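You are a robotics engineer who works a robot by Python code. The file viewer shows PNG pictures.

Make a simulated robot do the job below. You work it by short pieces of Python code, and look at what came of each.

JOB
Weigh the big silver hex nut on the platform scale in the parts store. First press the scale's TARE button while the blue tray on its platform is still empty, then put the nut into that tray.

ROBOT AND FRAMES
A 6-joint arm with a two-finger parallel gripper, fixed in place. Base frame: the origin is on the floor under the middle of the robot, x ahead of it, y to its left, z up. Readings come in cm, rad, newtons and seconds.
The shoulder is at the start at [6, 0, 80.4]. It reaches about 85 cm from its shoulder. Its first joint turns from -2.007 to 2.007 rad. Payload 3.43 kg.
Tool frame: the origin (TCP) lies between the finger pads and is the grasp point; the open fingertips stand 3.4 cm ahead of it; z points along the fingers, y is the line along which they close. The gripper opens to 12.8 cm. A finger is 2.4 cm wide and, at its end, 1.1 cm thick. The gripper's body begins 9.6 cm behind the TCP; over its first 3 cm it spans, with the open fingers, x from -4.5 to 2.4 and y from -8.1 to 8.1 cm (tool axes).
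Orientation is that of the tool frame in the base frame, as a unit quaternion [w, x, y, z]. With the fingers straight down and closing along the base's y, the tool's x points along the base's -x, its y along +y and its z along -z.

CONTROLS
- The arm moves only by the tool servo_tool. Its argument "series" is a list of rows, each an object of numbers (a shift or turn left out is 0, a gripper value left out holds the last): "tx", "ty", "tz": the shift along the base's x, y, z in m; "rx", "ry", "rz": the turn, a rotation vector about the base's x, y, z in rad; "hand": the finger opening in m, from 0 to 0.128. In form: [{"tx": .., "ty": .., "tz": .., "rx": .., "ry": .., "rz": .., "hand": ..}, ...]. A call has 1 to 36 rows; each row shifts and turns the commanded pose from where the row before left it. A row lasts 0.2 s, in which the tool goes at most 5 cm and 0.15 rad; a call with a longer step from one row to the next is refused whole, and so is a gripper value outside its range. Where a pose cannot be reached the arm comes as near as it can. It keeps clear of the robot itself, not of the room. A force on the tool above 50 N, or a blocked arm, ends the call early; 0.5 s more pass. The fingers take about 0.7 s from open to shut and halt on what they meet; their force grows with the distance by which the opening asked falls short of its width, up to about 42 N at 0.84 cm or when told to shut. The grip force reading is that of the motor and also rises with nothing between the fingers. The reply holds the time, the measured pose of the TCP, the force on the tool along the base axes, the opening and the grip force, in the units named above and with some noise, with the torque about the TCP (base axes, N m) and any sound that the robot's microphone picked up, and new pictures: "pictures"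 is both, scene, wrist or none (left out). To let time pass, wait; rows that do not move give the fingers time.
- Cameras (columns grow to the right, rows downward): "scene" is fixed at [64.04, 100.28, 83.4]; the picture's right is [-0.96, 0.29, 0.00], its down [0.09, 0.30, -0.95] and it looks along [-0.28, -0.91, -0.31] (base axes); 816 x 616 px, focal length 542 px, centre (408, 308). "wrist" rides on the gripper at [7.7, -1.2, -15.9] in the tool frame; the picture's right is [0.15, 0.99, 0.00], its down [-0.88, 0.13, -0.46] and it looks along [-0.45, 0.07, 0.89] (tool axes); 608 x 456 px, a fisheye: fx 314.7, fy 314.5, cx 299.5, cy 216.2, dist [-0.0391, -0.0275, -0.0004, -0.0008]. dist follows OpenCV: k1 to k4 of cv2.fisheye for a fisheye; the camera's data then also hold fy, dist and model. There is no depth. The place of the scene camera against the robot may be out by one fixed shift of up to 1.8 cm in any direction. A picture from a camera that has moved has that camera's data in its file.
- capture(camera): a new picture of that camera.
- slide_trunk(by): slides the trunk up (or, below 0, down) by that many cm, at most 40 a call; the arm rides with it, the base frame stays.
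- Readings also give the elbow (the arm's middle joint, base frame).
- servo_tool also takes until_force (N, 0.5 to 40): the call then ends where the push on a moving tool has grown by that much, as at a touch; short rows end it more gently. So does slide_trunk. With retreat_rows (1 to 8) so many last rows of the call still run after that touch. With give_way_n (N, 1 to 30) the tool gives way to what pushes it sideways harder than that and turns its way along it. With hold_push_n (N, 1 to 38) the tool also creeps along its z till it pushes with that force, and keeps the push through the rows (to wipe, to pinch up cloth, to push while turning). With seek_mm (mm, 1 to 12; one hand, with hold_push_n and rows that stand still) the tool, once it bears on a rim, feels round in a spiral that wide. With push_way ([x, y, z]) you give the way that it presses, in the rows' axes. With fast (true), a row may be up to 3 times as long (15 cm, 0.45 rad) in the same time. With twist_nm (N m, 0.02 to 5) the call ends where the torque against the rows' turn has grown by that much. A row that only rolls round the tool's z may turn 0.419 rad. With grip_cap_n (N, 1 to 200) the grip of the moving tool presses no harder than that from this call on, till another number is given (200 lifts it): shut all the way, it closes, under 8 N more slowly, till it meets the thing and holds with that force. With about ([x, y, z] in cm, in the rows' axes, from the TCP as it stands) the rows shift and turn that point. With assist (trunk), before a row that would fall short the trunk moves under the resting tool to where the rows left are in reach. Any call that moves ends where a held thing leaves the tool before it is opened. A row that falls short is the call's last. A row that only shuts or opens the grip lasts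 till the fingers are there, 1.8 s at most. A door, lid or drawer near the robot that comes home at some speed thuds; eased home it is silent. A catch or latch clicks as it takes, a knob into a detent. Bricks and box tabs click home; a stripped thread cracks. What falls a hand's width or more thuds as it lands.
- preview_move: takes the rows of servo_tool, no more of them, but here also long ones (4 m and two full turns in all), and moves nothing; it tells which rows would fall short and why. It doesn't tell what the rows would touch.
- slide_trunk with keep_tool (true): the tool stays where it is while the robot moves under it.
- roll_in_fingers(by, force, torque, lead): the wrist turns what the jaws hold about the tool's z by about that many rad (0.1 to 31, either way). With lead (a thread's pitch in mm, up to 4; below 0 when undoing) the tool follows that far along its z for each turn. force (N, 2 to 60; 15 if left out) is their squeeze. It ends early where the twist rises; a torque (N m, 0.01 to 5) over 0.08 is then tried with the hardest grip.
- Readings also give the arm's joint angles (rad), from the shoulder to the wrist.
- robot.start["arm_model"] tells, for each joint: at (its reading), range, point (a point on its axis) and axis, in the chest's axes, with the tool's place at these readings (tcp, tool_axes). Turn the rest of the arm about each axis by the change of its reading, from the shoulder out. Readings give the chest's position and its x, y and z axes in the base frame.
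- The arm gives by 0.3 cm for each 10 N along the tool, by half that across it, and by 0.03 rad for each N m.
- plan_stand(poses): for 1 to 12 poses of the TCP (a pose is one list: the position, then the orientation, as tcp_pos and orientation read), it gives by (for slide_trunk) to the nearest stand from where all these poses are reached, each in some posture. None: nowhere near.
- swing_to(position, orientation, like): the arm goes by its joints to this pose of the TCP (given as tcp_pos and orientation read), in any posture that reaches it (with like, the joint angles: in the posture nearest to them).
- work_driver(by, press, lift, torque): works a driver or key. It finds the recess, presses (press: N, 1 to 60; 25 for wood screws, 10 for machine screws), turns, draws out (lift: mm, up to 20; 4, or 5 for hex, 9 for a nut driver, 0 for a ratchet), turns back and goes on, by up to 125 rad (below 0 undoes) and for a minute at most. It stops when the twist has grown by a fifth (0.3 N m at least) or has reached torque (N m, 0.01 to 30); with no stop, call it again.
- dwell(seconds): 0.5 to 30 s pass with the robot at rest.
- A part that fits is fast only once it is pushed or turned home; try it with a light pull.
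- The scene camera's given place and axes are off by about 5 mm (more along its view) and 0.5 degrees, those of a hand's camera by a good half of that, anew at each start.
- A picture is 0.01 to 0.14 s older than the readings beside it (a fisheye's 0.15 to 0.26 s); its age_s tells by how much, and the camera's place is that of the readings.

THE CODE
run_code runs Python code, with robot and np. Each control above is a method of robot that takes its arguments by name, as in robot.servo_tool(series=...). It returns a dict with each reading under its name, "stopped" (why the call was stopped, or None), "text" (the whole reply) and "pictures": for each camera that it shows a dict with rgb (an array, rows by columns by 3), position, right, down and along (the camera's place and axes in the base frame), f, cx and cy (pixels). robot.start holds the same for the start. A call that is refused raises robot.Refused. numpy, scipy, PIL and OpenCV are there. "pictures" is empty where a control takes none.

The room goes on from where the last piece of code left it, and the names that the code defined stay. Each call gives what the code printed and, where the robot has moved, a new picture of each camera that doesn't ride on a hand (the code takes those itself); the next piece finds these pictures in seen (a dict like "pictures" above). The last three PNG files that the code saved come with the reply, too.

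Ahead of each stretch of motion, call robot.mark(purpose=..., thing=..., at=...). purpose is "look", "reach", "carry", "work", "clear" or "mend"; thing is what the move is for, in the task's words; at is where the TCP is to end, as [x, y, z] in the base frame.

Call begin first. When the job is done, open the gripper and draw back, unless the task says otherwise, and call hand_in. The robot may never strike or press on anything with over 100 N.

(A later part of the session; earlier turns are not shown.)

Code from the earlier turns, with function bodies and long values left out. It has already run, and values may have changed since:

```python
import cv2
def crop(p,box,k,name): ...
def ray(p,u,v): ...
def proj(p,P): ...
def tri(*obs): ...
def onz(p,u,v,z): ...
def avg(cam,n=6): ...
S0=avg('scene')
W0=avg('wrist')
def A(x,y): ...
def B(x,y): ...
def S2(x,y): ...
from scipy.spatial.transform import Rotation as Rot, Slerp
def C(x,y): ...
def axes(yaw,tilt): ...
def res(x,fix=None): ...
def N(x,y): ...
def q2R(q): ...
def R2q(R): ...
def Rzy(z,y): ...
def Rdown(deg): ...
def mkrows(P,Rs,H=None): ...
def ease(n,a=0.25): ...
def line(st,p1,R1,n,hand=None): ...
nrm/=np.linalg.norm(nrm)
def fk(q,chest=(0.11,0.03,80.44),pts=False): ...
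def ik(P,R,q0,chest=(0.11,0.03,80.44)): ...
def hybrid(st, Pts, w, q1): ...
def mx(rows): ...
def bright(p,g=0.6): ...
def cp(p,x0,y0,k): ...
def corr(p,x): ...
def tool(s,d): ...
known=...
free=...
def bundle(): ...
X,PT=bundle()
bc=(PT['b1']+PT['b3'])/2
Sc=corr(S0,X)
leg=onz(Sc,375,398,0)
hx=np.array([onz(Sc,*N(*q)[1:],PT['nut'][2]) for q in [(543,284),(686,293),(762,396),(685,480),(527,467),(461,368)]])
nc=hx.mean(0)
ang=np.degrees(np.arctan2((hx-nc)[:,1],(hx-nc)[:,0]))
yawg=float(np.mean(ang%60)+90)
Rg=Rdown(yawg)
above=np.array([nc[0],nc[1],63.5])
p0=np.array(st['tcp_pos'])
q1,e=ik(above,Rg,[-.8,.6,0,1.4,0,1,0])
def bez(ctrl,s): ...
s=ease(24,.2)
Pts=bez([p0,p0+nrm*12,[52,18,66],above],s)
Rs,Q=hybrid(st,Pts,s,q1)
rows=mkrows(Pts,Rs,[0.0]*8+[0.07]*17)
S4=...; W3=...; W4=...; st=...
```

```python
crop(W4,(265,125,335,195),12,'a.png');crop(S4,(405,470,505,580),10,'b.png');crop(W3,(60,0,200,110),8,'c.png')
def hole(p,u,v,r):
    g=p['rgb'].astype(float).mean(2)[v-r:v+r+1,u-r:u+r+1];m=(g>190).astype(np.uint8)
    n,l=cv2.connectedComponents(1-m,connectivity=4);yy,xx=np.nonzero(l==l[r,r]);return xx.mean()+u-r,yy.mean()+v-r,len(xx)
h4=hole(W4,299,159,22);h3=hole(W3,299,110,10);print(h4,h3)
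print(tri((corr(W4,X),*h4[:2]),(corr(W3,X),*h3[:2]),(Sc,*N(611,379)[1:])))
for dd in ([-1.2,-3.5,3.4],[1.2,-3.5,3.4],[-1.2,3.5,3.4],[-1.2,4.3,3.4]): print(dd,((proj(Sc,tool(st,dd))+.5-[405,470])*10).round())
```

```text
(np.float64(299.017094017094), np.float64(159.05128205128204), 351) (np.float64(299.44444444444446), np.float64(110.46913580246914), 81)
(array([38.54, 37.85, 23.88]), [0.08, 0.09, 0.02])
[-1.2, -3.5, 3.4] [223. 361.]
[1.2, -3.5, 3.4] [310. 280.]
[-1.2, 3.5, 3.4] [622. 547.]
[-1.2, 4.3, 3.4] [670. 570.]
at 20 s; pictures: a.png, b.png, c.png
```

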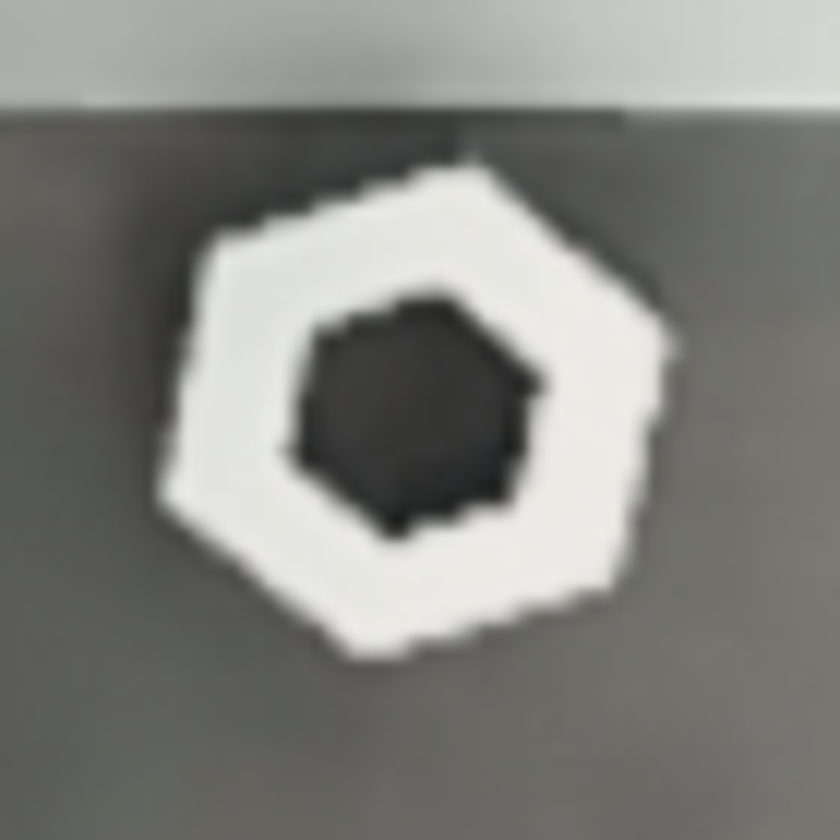

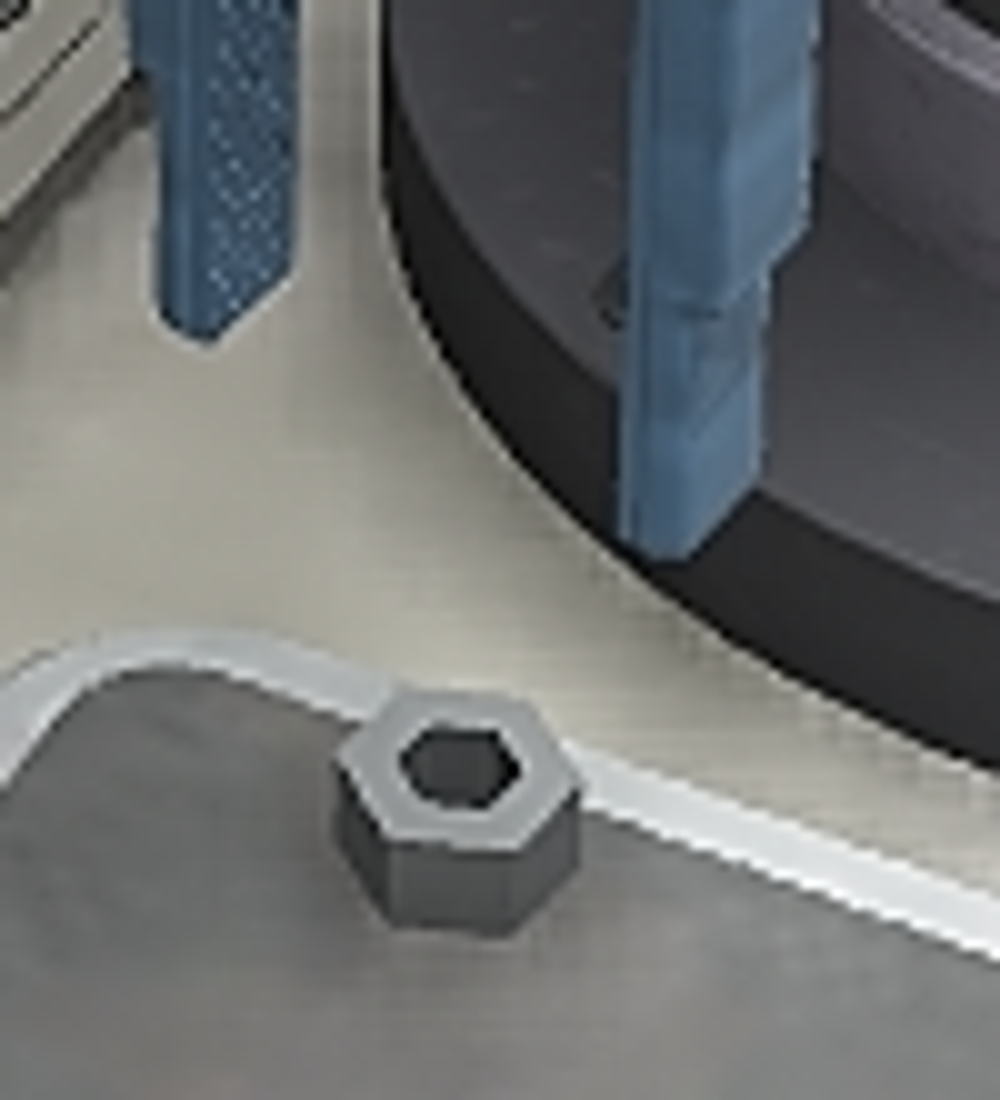

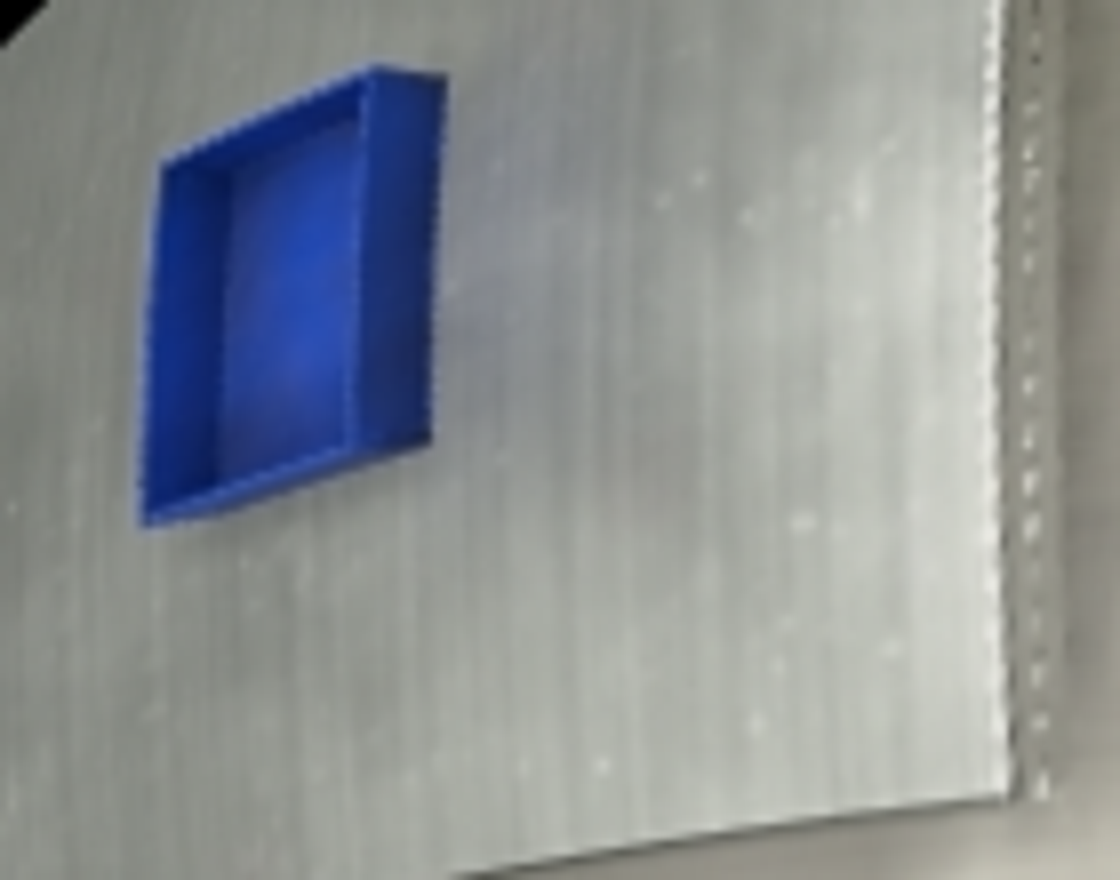

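```python
k4=cp(S0,405,470,10);t3=cp(W3,60,0,8);n4=cp(W4,265,125,12)
known+= [(tool(st,[-1.2,-3.5,3.4]),k4(209,349)),(tool(st,[1.2,-3.5,3.4]),k4(297,268)),(tool(st,[-1.2,3.5,3.4]),k4(617,540))]
free['nut']+=[(W4,*h4[:2]),(W3,*h3[:2])]
free['t1'].append(t3(373,66));free['t2'].append(t3(356,445));free['t3'].append(t3(139,527));free['t4'].append(t3(162,165))
X,PT=bundle();Sc=corr(S0,X)
nc=PT['nut'];tc=np.mean([PT[k] for k in ('t1','t2','t3','t4')],0);print(nc,tc,[PT[k][2].round(2) for k in ('p1','p2','p3','p4')])
hx=np.array([onz(corr(W4,X),*n4(*q)[1:],nc[2]) for q in [(472,157),(675,338),(613,589),(362,664),(157,497),(212,243)]])
ang=np.degrees(np.arctan2((hx-hx.mean(0))[:,1],(hx-hx.mean(0))[:,0]));print(hx.mean(0),np.linalg.norm(hx-hx.mean(0),axis=1),ang%60)
yawg=float(np.mean(ang%60)+90);Rg=Rdown(yawg)
gp=np.array([*hx.mean(0)[:2],nc[2]-1.6+0.35+3.4]);print(gp,yawg)
assert abs(gp[2]-25.9)<.5 and abs(yawg-126.6)<4
robot.mark(purpose='reach',thing='big silver hex nut',at=[float(x) for x in gp])
st=robot.servo_tool(series=line(st,gp,Rg,7)+[dict(tx=0.0),dict(hand=0.0)],grip_cap_n=25);print(st['text'])
W5=avg('wrist');W5['st']=st;S5=avg('scene');crop(W5,(200,110,400,280),5,'a.png');crop(S5,(405,470,505,600),8,'b.png')
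```

```text
cam [ 0.018  1.2    0.762 -0.004 -0.004  0.002 -0.079  0.269  0.052 -0.005
 -0.002  0.002] rms 0.63 2.28
[38.5116122  37.84220066 23.6013998 ] [ 58.51118417 -16.17365856  12.51911791] [np.float64(7.72), np.float64(7.66), np.float64(7.53), np.float64(7.49)]
[38.53777784 37.8402013  23.6013998 ] [1.95409494 1.93120353 1.93952454 1.93414785 1.947332   1.92325615] [33.50929256 33.14300889 32.76556042 33.61406059 33.10423018 32.9319691 ]
[38.53777784 37.8402013  25.7513998 ] 123.17802028729625
time: 23.2
tcp_pos: [38.51, 37.81, 25.76]
orientation: [-0.003, -0.286, 0.958, -0.001]
ft_force: [-0.5, 0.2, 0.3]
mean force: [0.07, -0.1, -0.09]
wrist_torque: [0.05, 0.02, -0.03]
grip_width: 3.25
finger_force: 19.9
joint angles: [-0.86, 0.843, 0.0, 1.422, 0.002, 0.88, 0.281]
elbow: [21.96, 18.65, 67.55]
joints allow a turn about the tool's z of: [2.618, -3.142]
trunk travel left (down, up): [-18.4, 80.6]
chest position: [-0.02, 0.04, 50.43]
chest axes: [[1.0, 0.0, 0.0], [0.0, 1.0, 0.0], [0.0, 0.0, 1.0]]
at 23 s; pictures: scene, a.png, b.png
```

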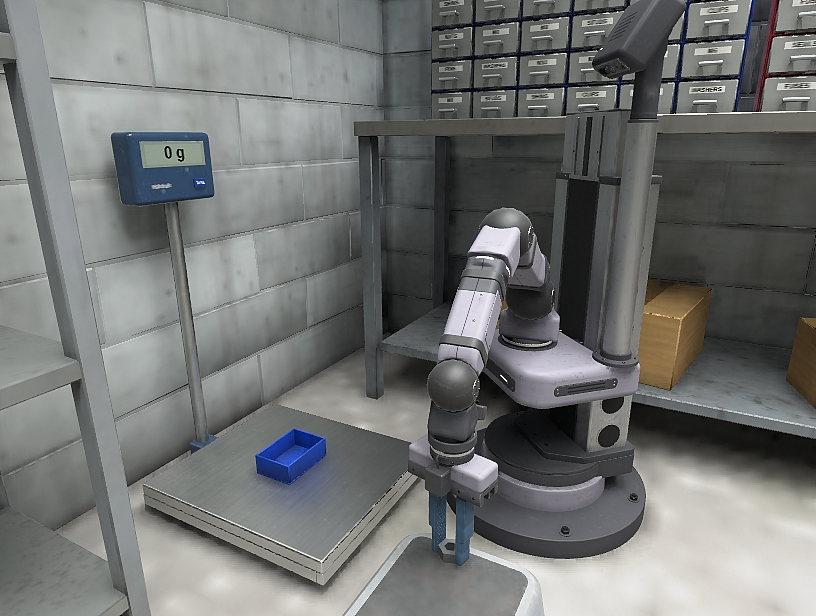

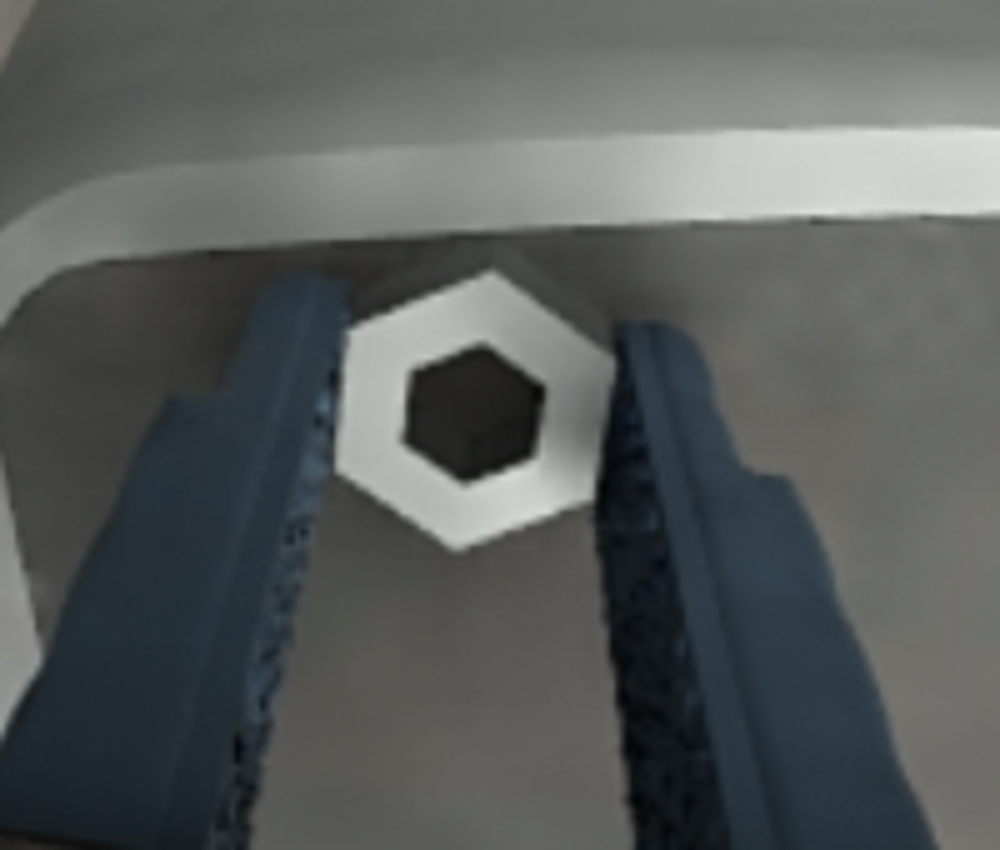

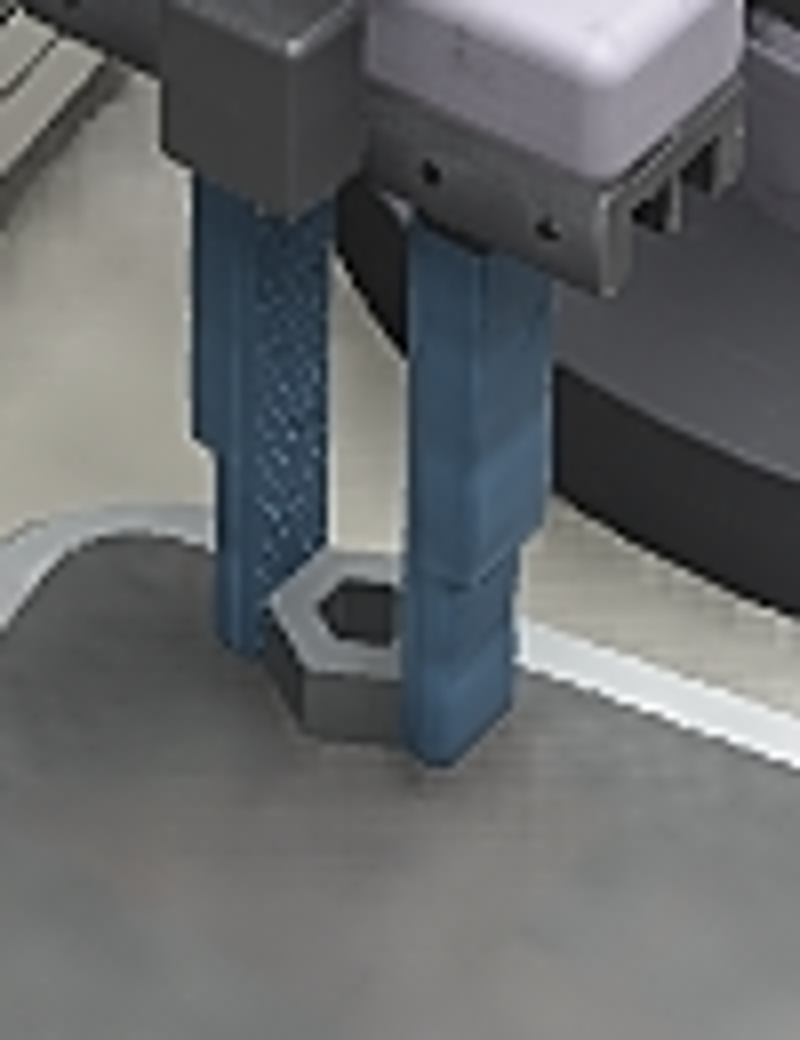

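```python
p0=np.array(st['tcp_pos']);over=np.array([tc[0],tc[1],19.0]);Rtray=Rdown(45.6)
s=ease(22,.27).clip(0,1);Pts=bez([p0,p0+[0,0,13],[tc[0],tc[1]+3,37],over],s)
sl=Slerp([0,1],Rot.concatenate([q2R(st['orientation']),Rtray]))
w=[np.clip(np.linalg.norm((P-p0)[:2])/np.linalg.norm((over-p0)[:2]),0,1) for P in Pts]
rows=mkrows(Pts,[sl(k) for k in w]);print(mx(rows),np.array(Pts)[::2].round(1))
pv=robot.preview_move(series=rows+[dict(tz=-.08)])['text'];print(pv)
if pv.startswith('every row'):
    robot.mark(purpose='carry',thing='big silver hex nut',at=[float(tc[0]),float(tc[1]),11.8])
    st=robot.servo_tool(series=rows);print(st['text'])
    W6=avg('wrist');W6['st']=st;S6=avg('scene');crop(W6,(150,60,450,300),4,'a.png');crop(S6,(235,390,345,500),8,'b.png')
    for k in ('t1','t2','t3','t4'): print(((proj(corr(W6,X),PT[k])+.5-[150,60])*4).round())
```

```text
(np.float64(0.04147255796153085), np.float64(0.09759733300267026)) [[ 38.5  37.8  25.8]
 [ 38.6  37.6  27.1]
 [ 39.5  35.2  30.3]
 [ 41.9  29.2  32.9]
 [ 44.8  21.5  34.1]
 [ 47.8  13.8  34.1]
 [ 50.7   6.1  33.3]
 [ 53.6  -1.5  31.4]
 [ 56.2  -8.7  28.3]
 [ 57.9 -13.9  24. ]
 [ 58.5 -15.8  20.4]
 [ 58.5 -16.2  19. ]]
every row is in reach
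time: 28.0
tcp_pos: [58.47, -16.05, 18.78]
orientation: [-0.001, 0.379, 0.925, -0.001]
ft_force: [0.8, 0.3, -1.6]
wrist_torque: [-0.02, -0.01, 0.01]
grip_width: 3.25
finger_force: 24.5
joint angles: [0.297, 1.154, 0.0, 1.058, -0.002, 0.93, 0.482]
elbow: [33.38, -8.36, 59.43]
joints allow a turn about the tool's z of: [2.443, -3.491]
trunk travel left (down, up): [-18.4, 80.6]
chest position: [-0.02, 0.04, 50.43]
chest axes: [[1.0, 0.0, -0.0001], [0.0, 1.0, 0.0], [0.0001, 0.0, 1.0]]
[228. 147.]
[991. 253.]
[877. 719.]
[202. 628.]
at 28 s; pictures: scene, a.png, b.png
```

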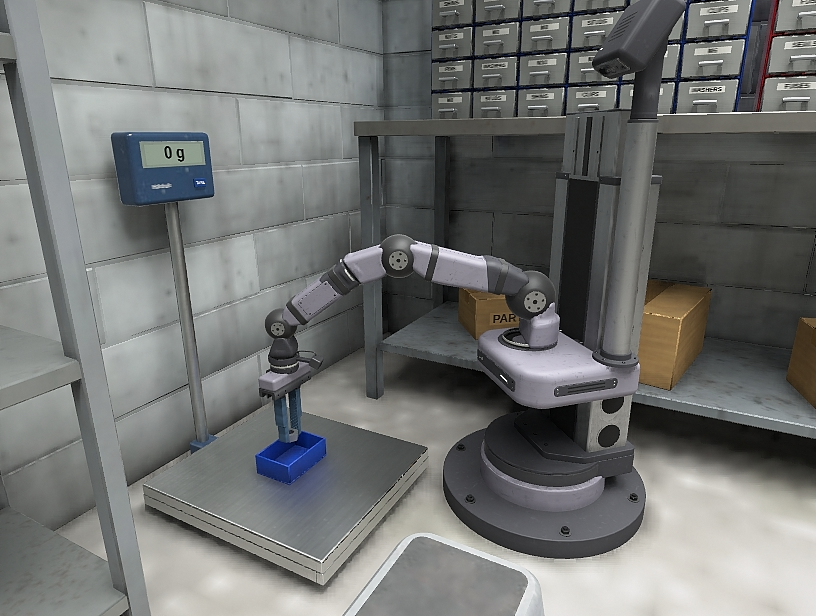

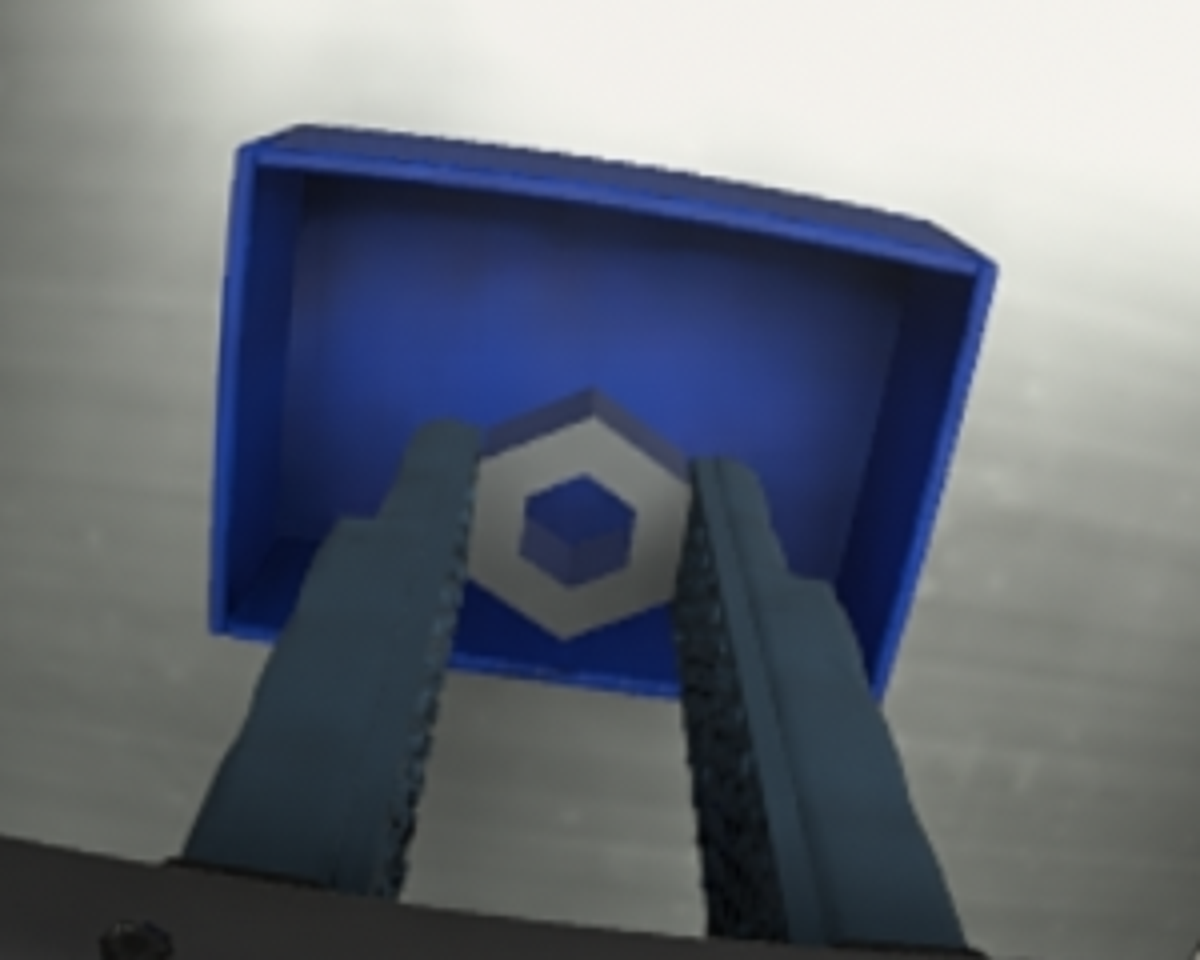

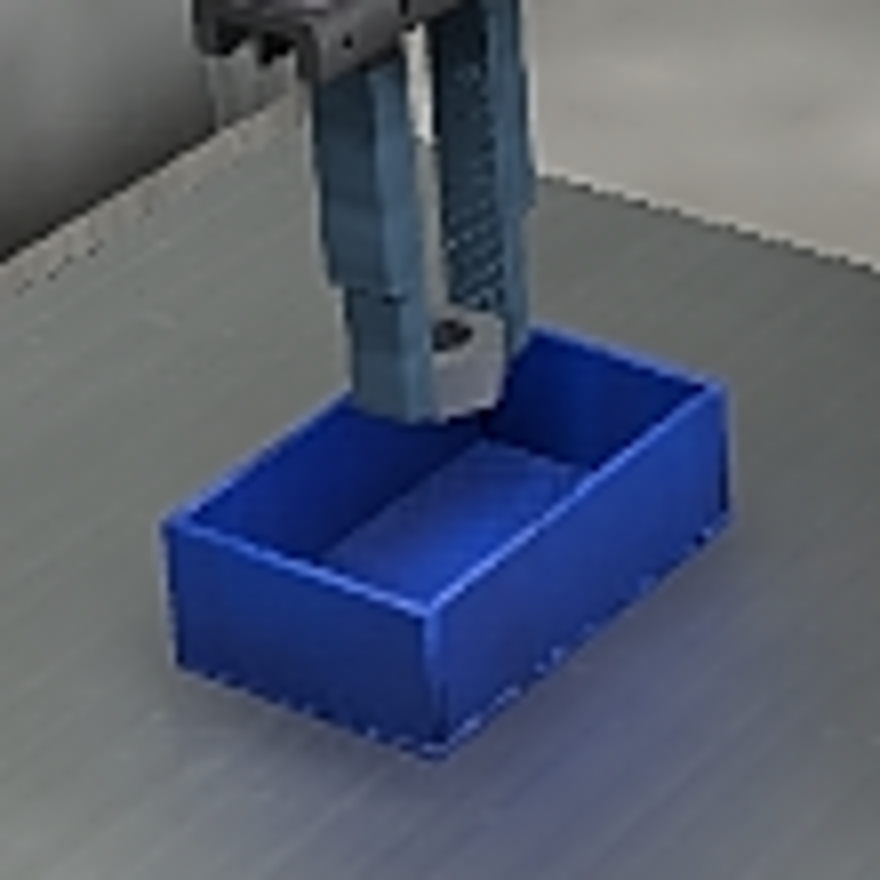

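```python
robot.mark(purpose='carry',thing='big silver hex nut',at=[float(tc[0]),float(tc[1]),11.7])
st=robot.servo_tool(series=[dict(tz=-.005)]*12+[dict(tz=-.0015)]*14,until_force=2.5);print(st['text'])
W7=avg('wrist',3);crop(W7,(100,40,500,320),3,'a.png')
```

```text
time: 32.4
tcp_pos: [58.46, -16.18, 12.05]
orientation: [-0.001, 0.379, 0.925, -0.001]
ft_force: [-0.2, 0.1, -0.4]
wrist_torque: [0.0, 0.01, 0.0]
grip_width: 3.26
finger_force: 25.0
joint angles: [0.297, 1.323, 0.0, 0.958, -0.002, 0.862, 0.48]
elbow: [34.23, -8.58, 54.2]
joints allow a turn about the tool's z of: [2.443, -3.491]
trunk travel left (down, up): [-18.5, 80.5]
chest position: [-0.02, 0.04, 50.43]
chest axes: [[1.0, 0.0, 0.0], [0.0, 1.0, 0.0], [0.0, 0.0, 1.0]]
stopped in row 20: the force on the tool changed by as much as was asked; the commanded pose now lies on the row's line, as far along as the tool got
at 32 s; pictures: scene, a.png
```

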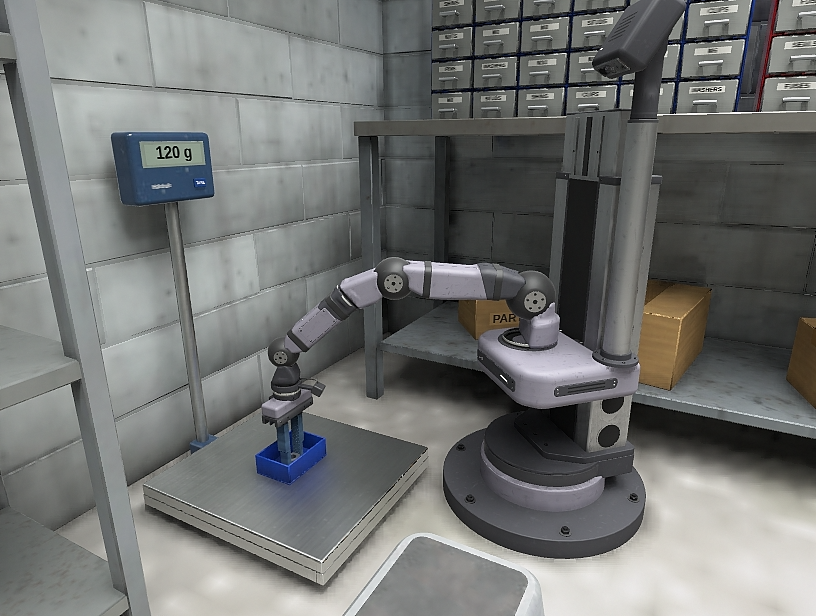

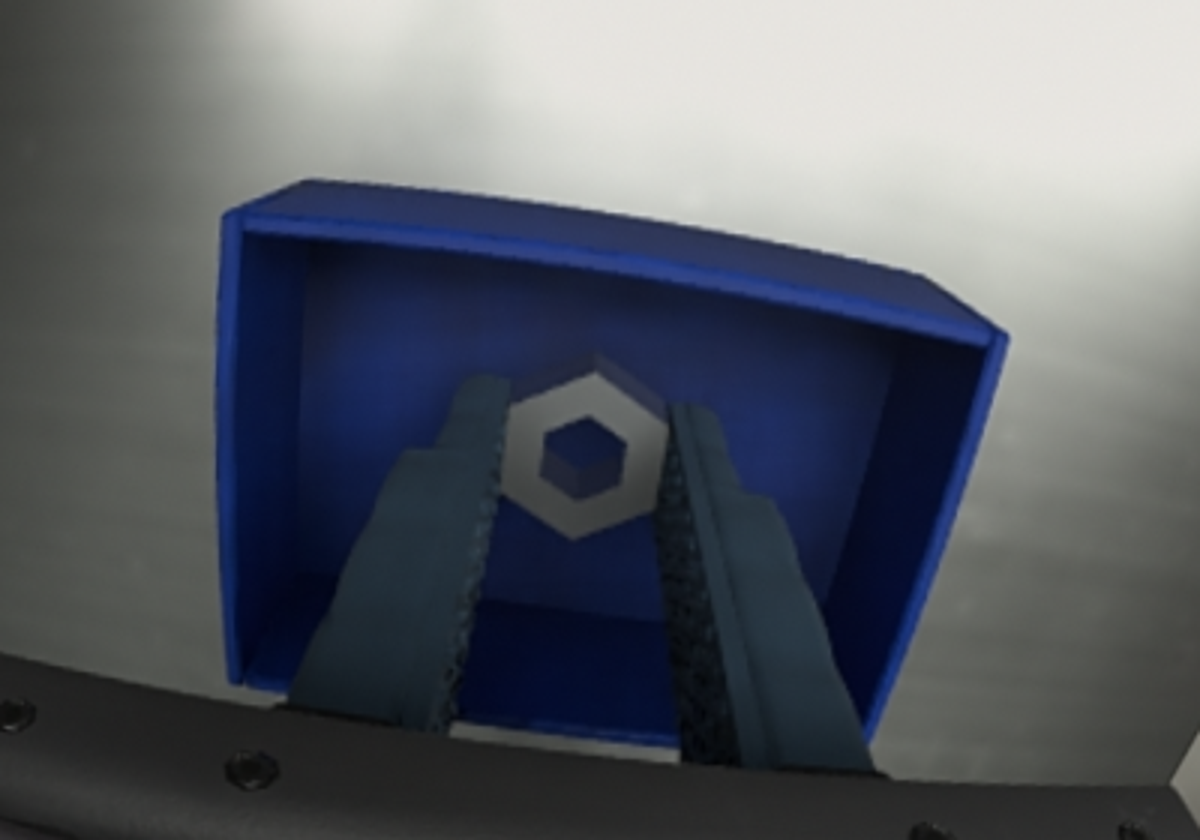

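```python
up=np.array(st['tcp_pos'])+[0,0,20]
robot.mark(purpose='clear',thing='big silver hex nut',at=[float(x) for x in up])
st=robot.servo_tool(series=[dict(hand=.06)]+[dict(tz=float(.2*k)) for k in np.diff(ease(9,.4))]);print(st['text'])
st=robot.dwell(seconds=1.0)
W8=avg('wrist',3);crop(W8,(100,40,500,320),3,'a.png');crop(avg('scene',3),(100,115,230,225),5,'b.png')
```

```text
time: 35.1
tcp_pos: [58.47, -16.01, 32.05]
orientation: [0.002, 0.379, 0.926, 0.0]
ft_force: [0.5, -0.3, 0.7]
wrist_torque: [-0.05, 0.01, 0.04]
grip_width: 5.94
finger_force: 0.1
joint angles: [0.298, 0.909, 0.0, 1.07, -0.002, 1.157, 0.478]
elbow: [30.78, -7.63, 65.86]
joints allow a turn about the tool's z of: [2.443, -3.491]
trunk travel left (down, up): [-18.5, 80.5]
chest position: [-0.02, 0.04, 50.43]
chest axes: [[1.0, 0.0, 0.0], [0.0, 1.0, 0.0], [0.0, 0.0, 1.0]]
at 36 s; pictures: scene, a.png, b.png
```

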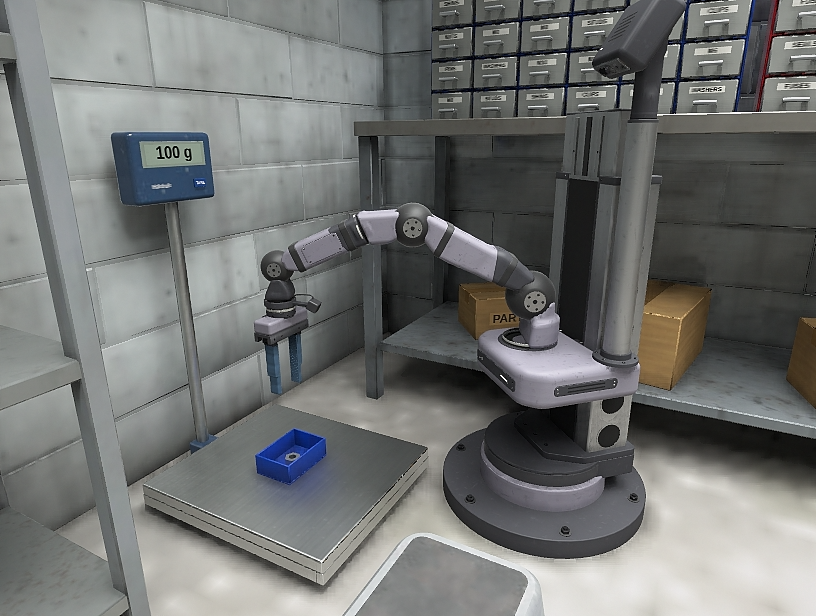

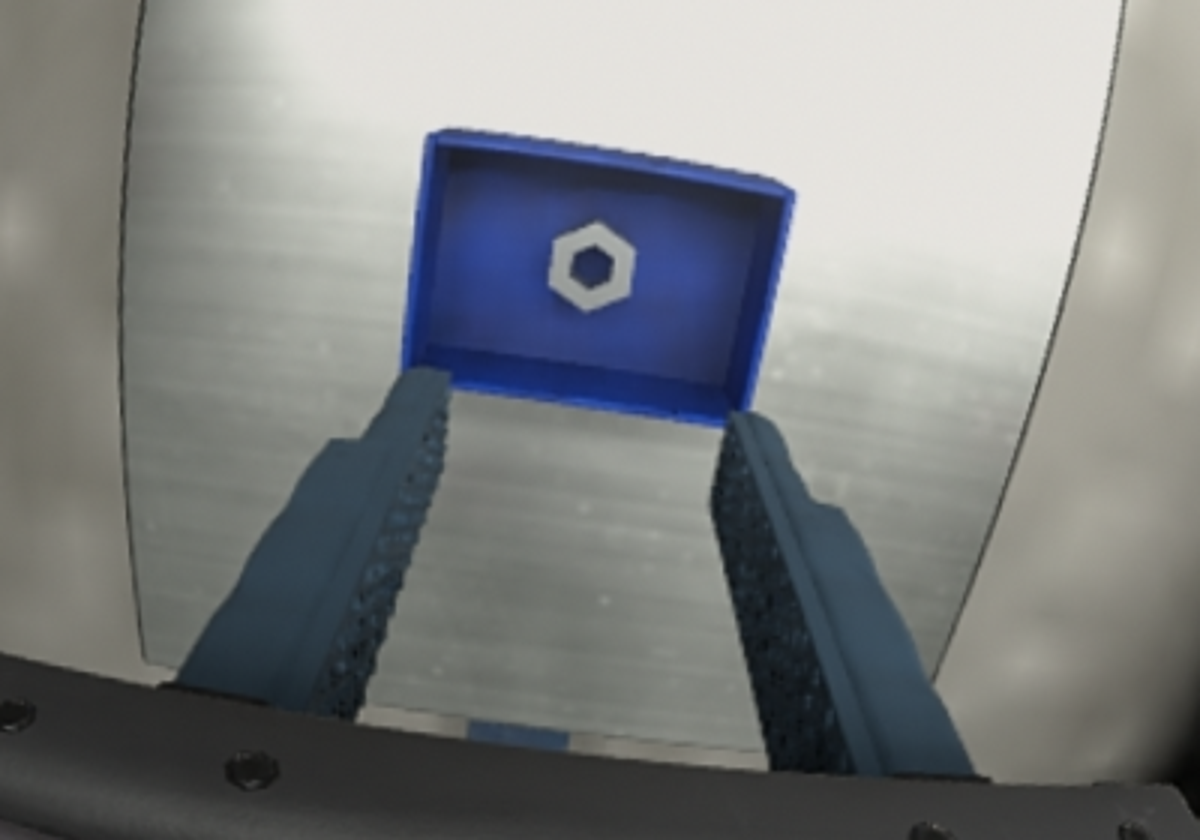

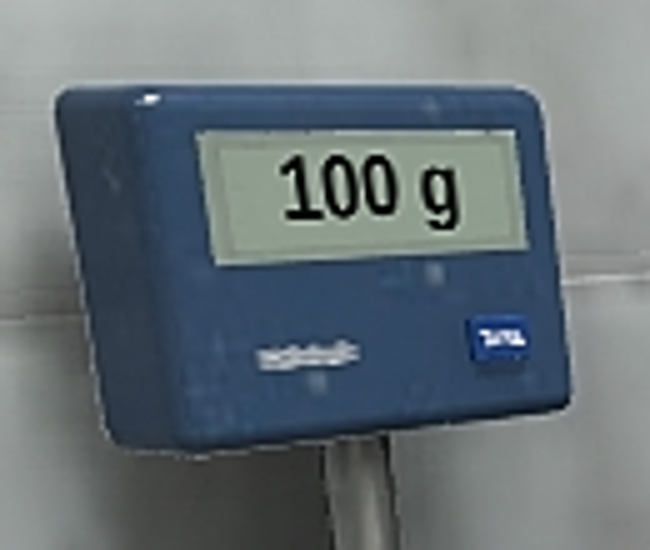

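Request:
hand_in()

```text
Handed in.
```

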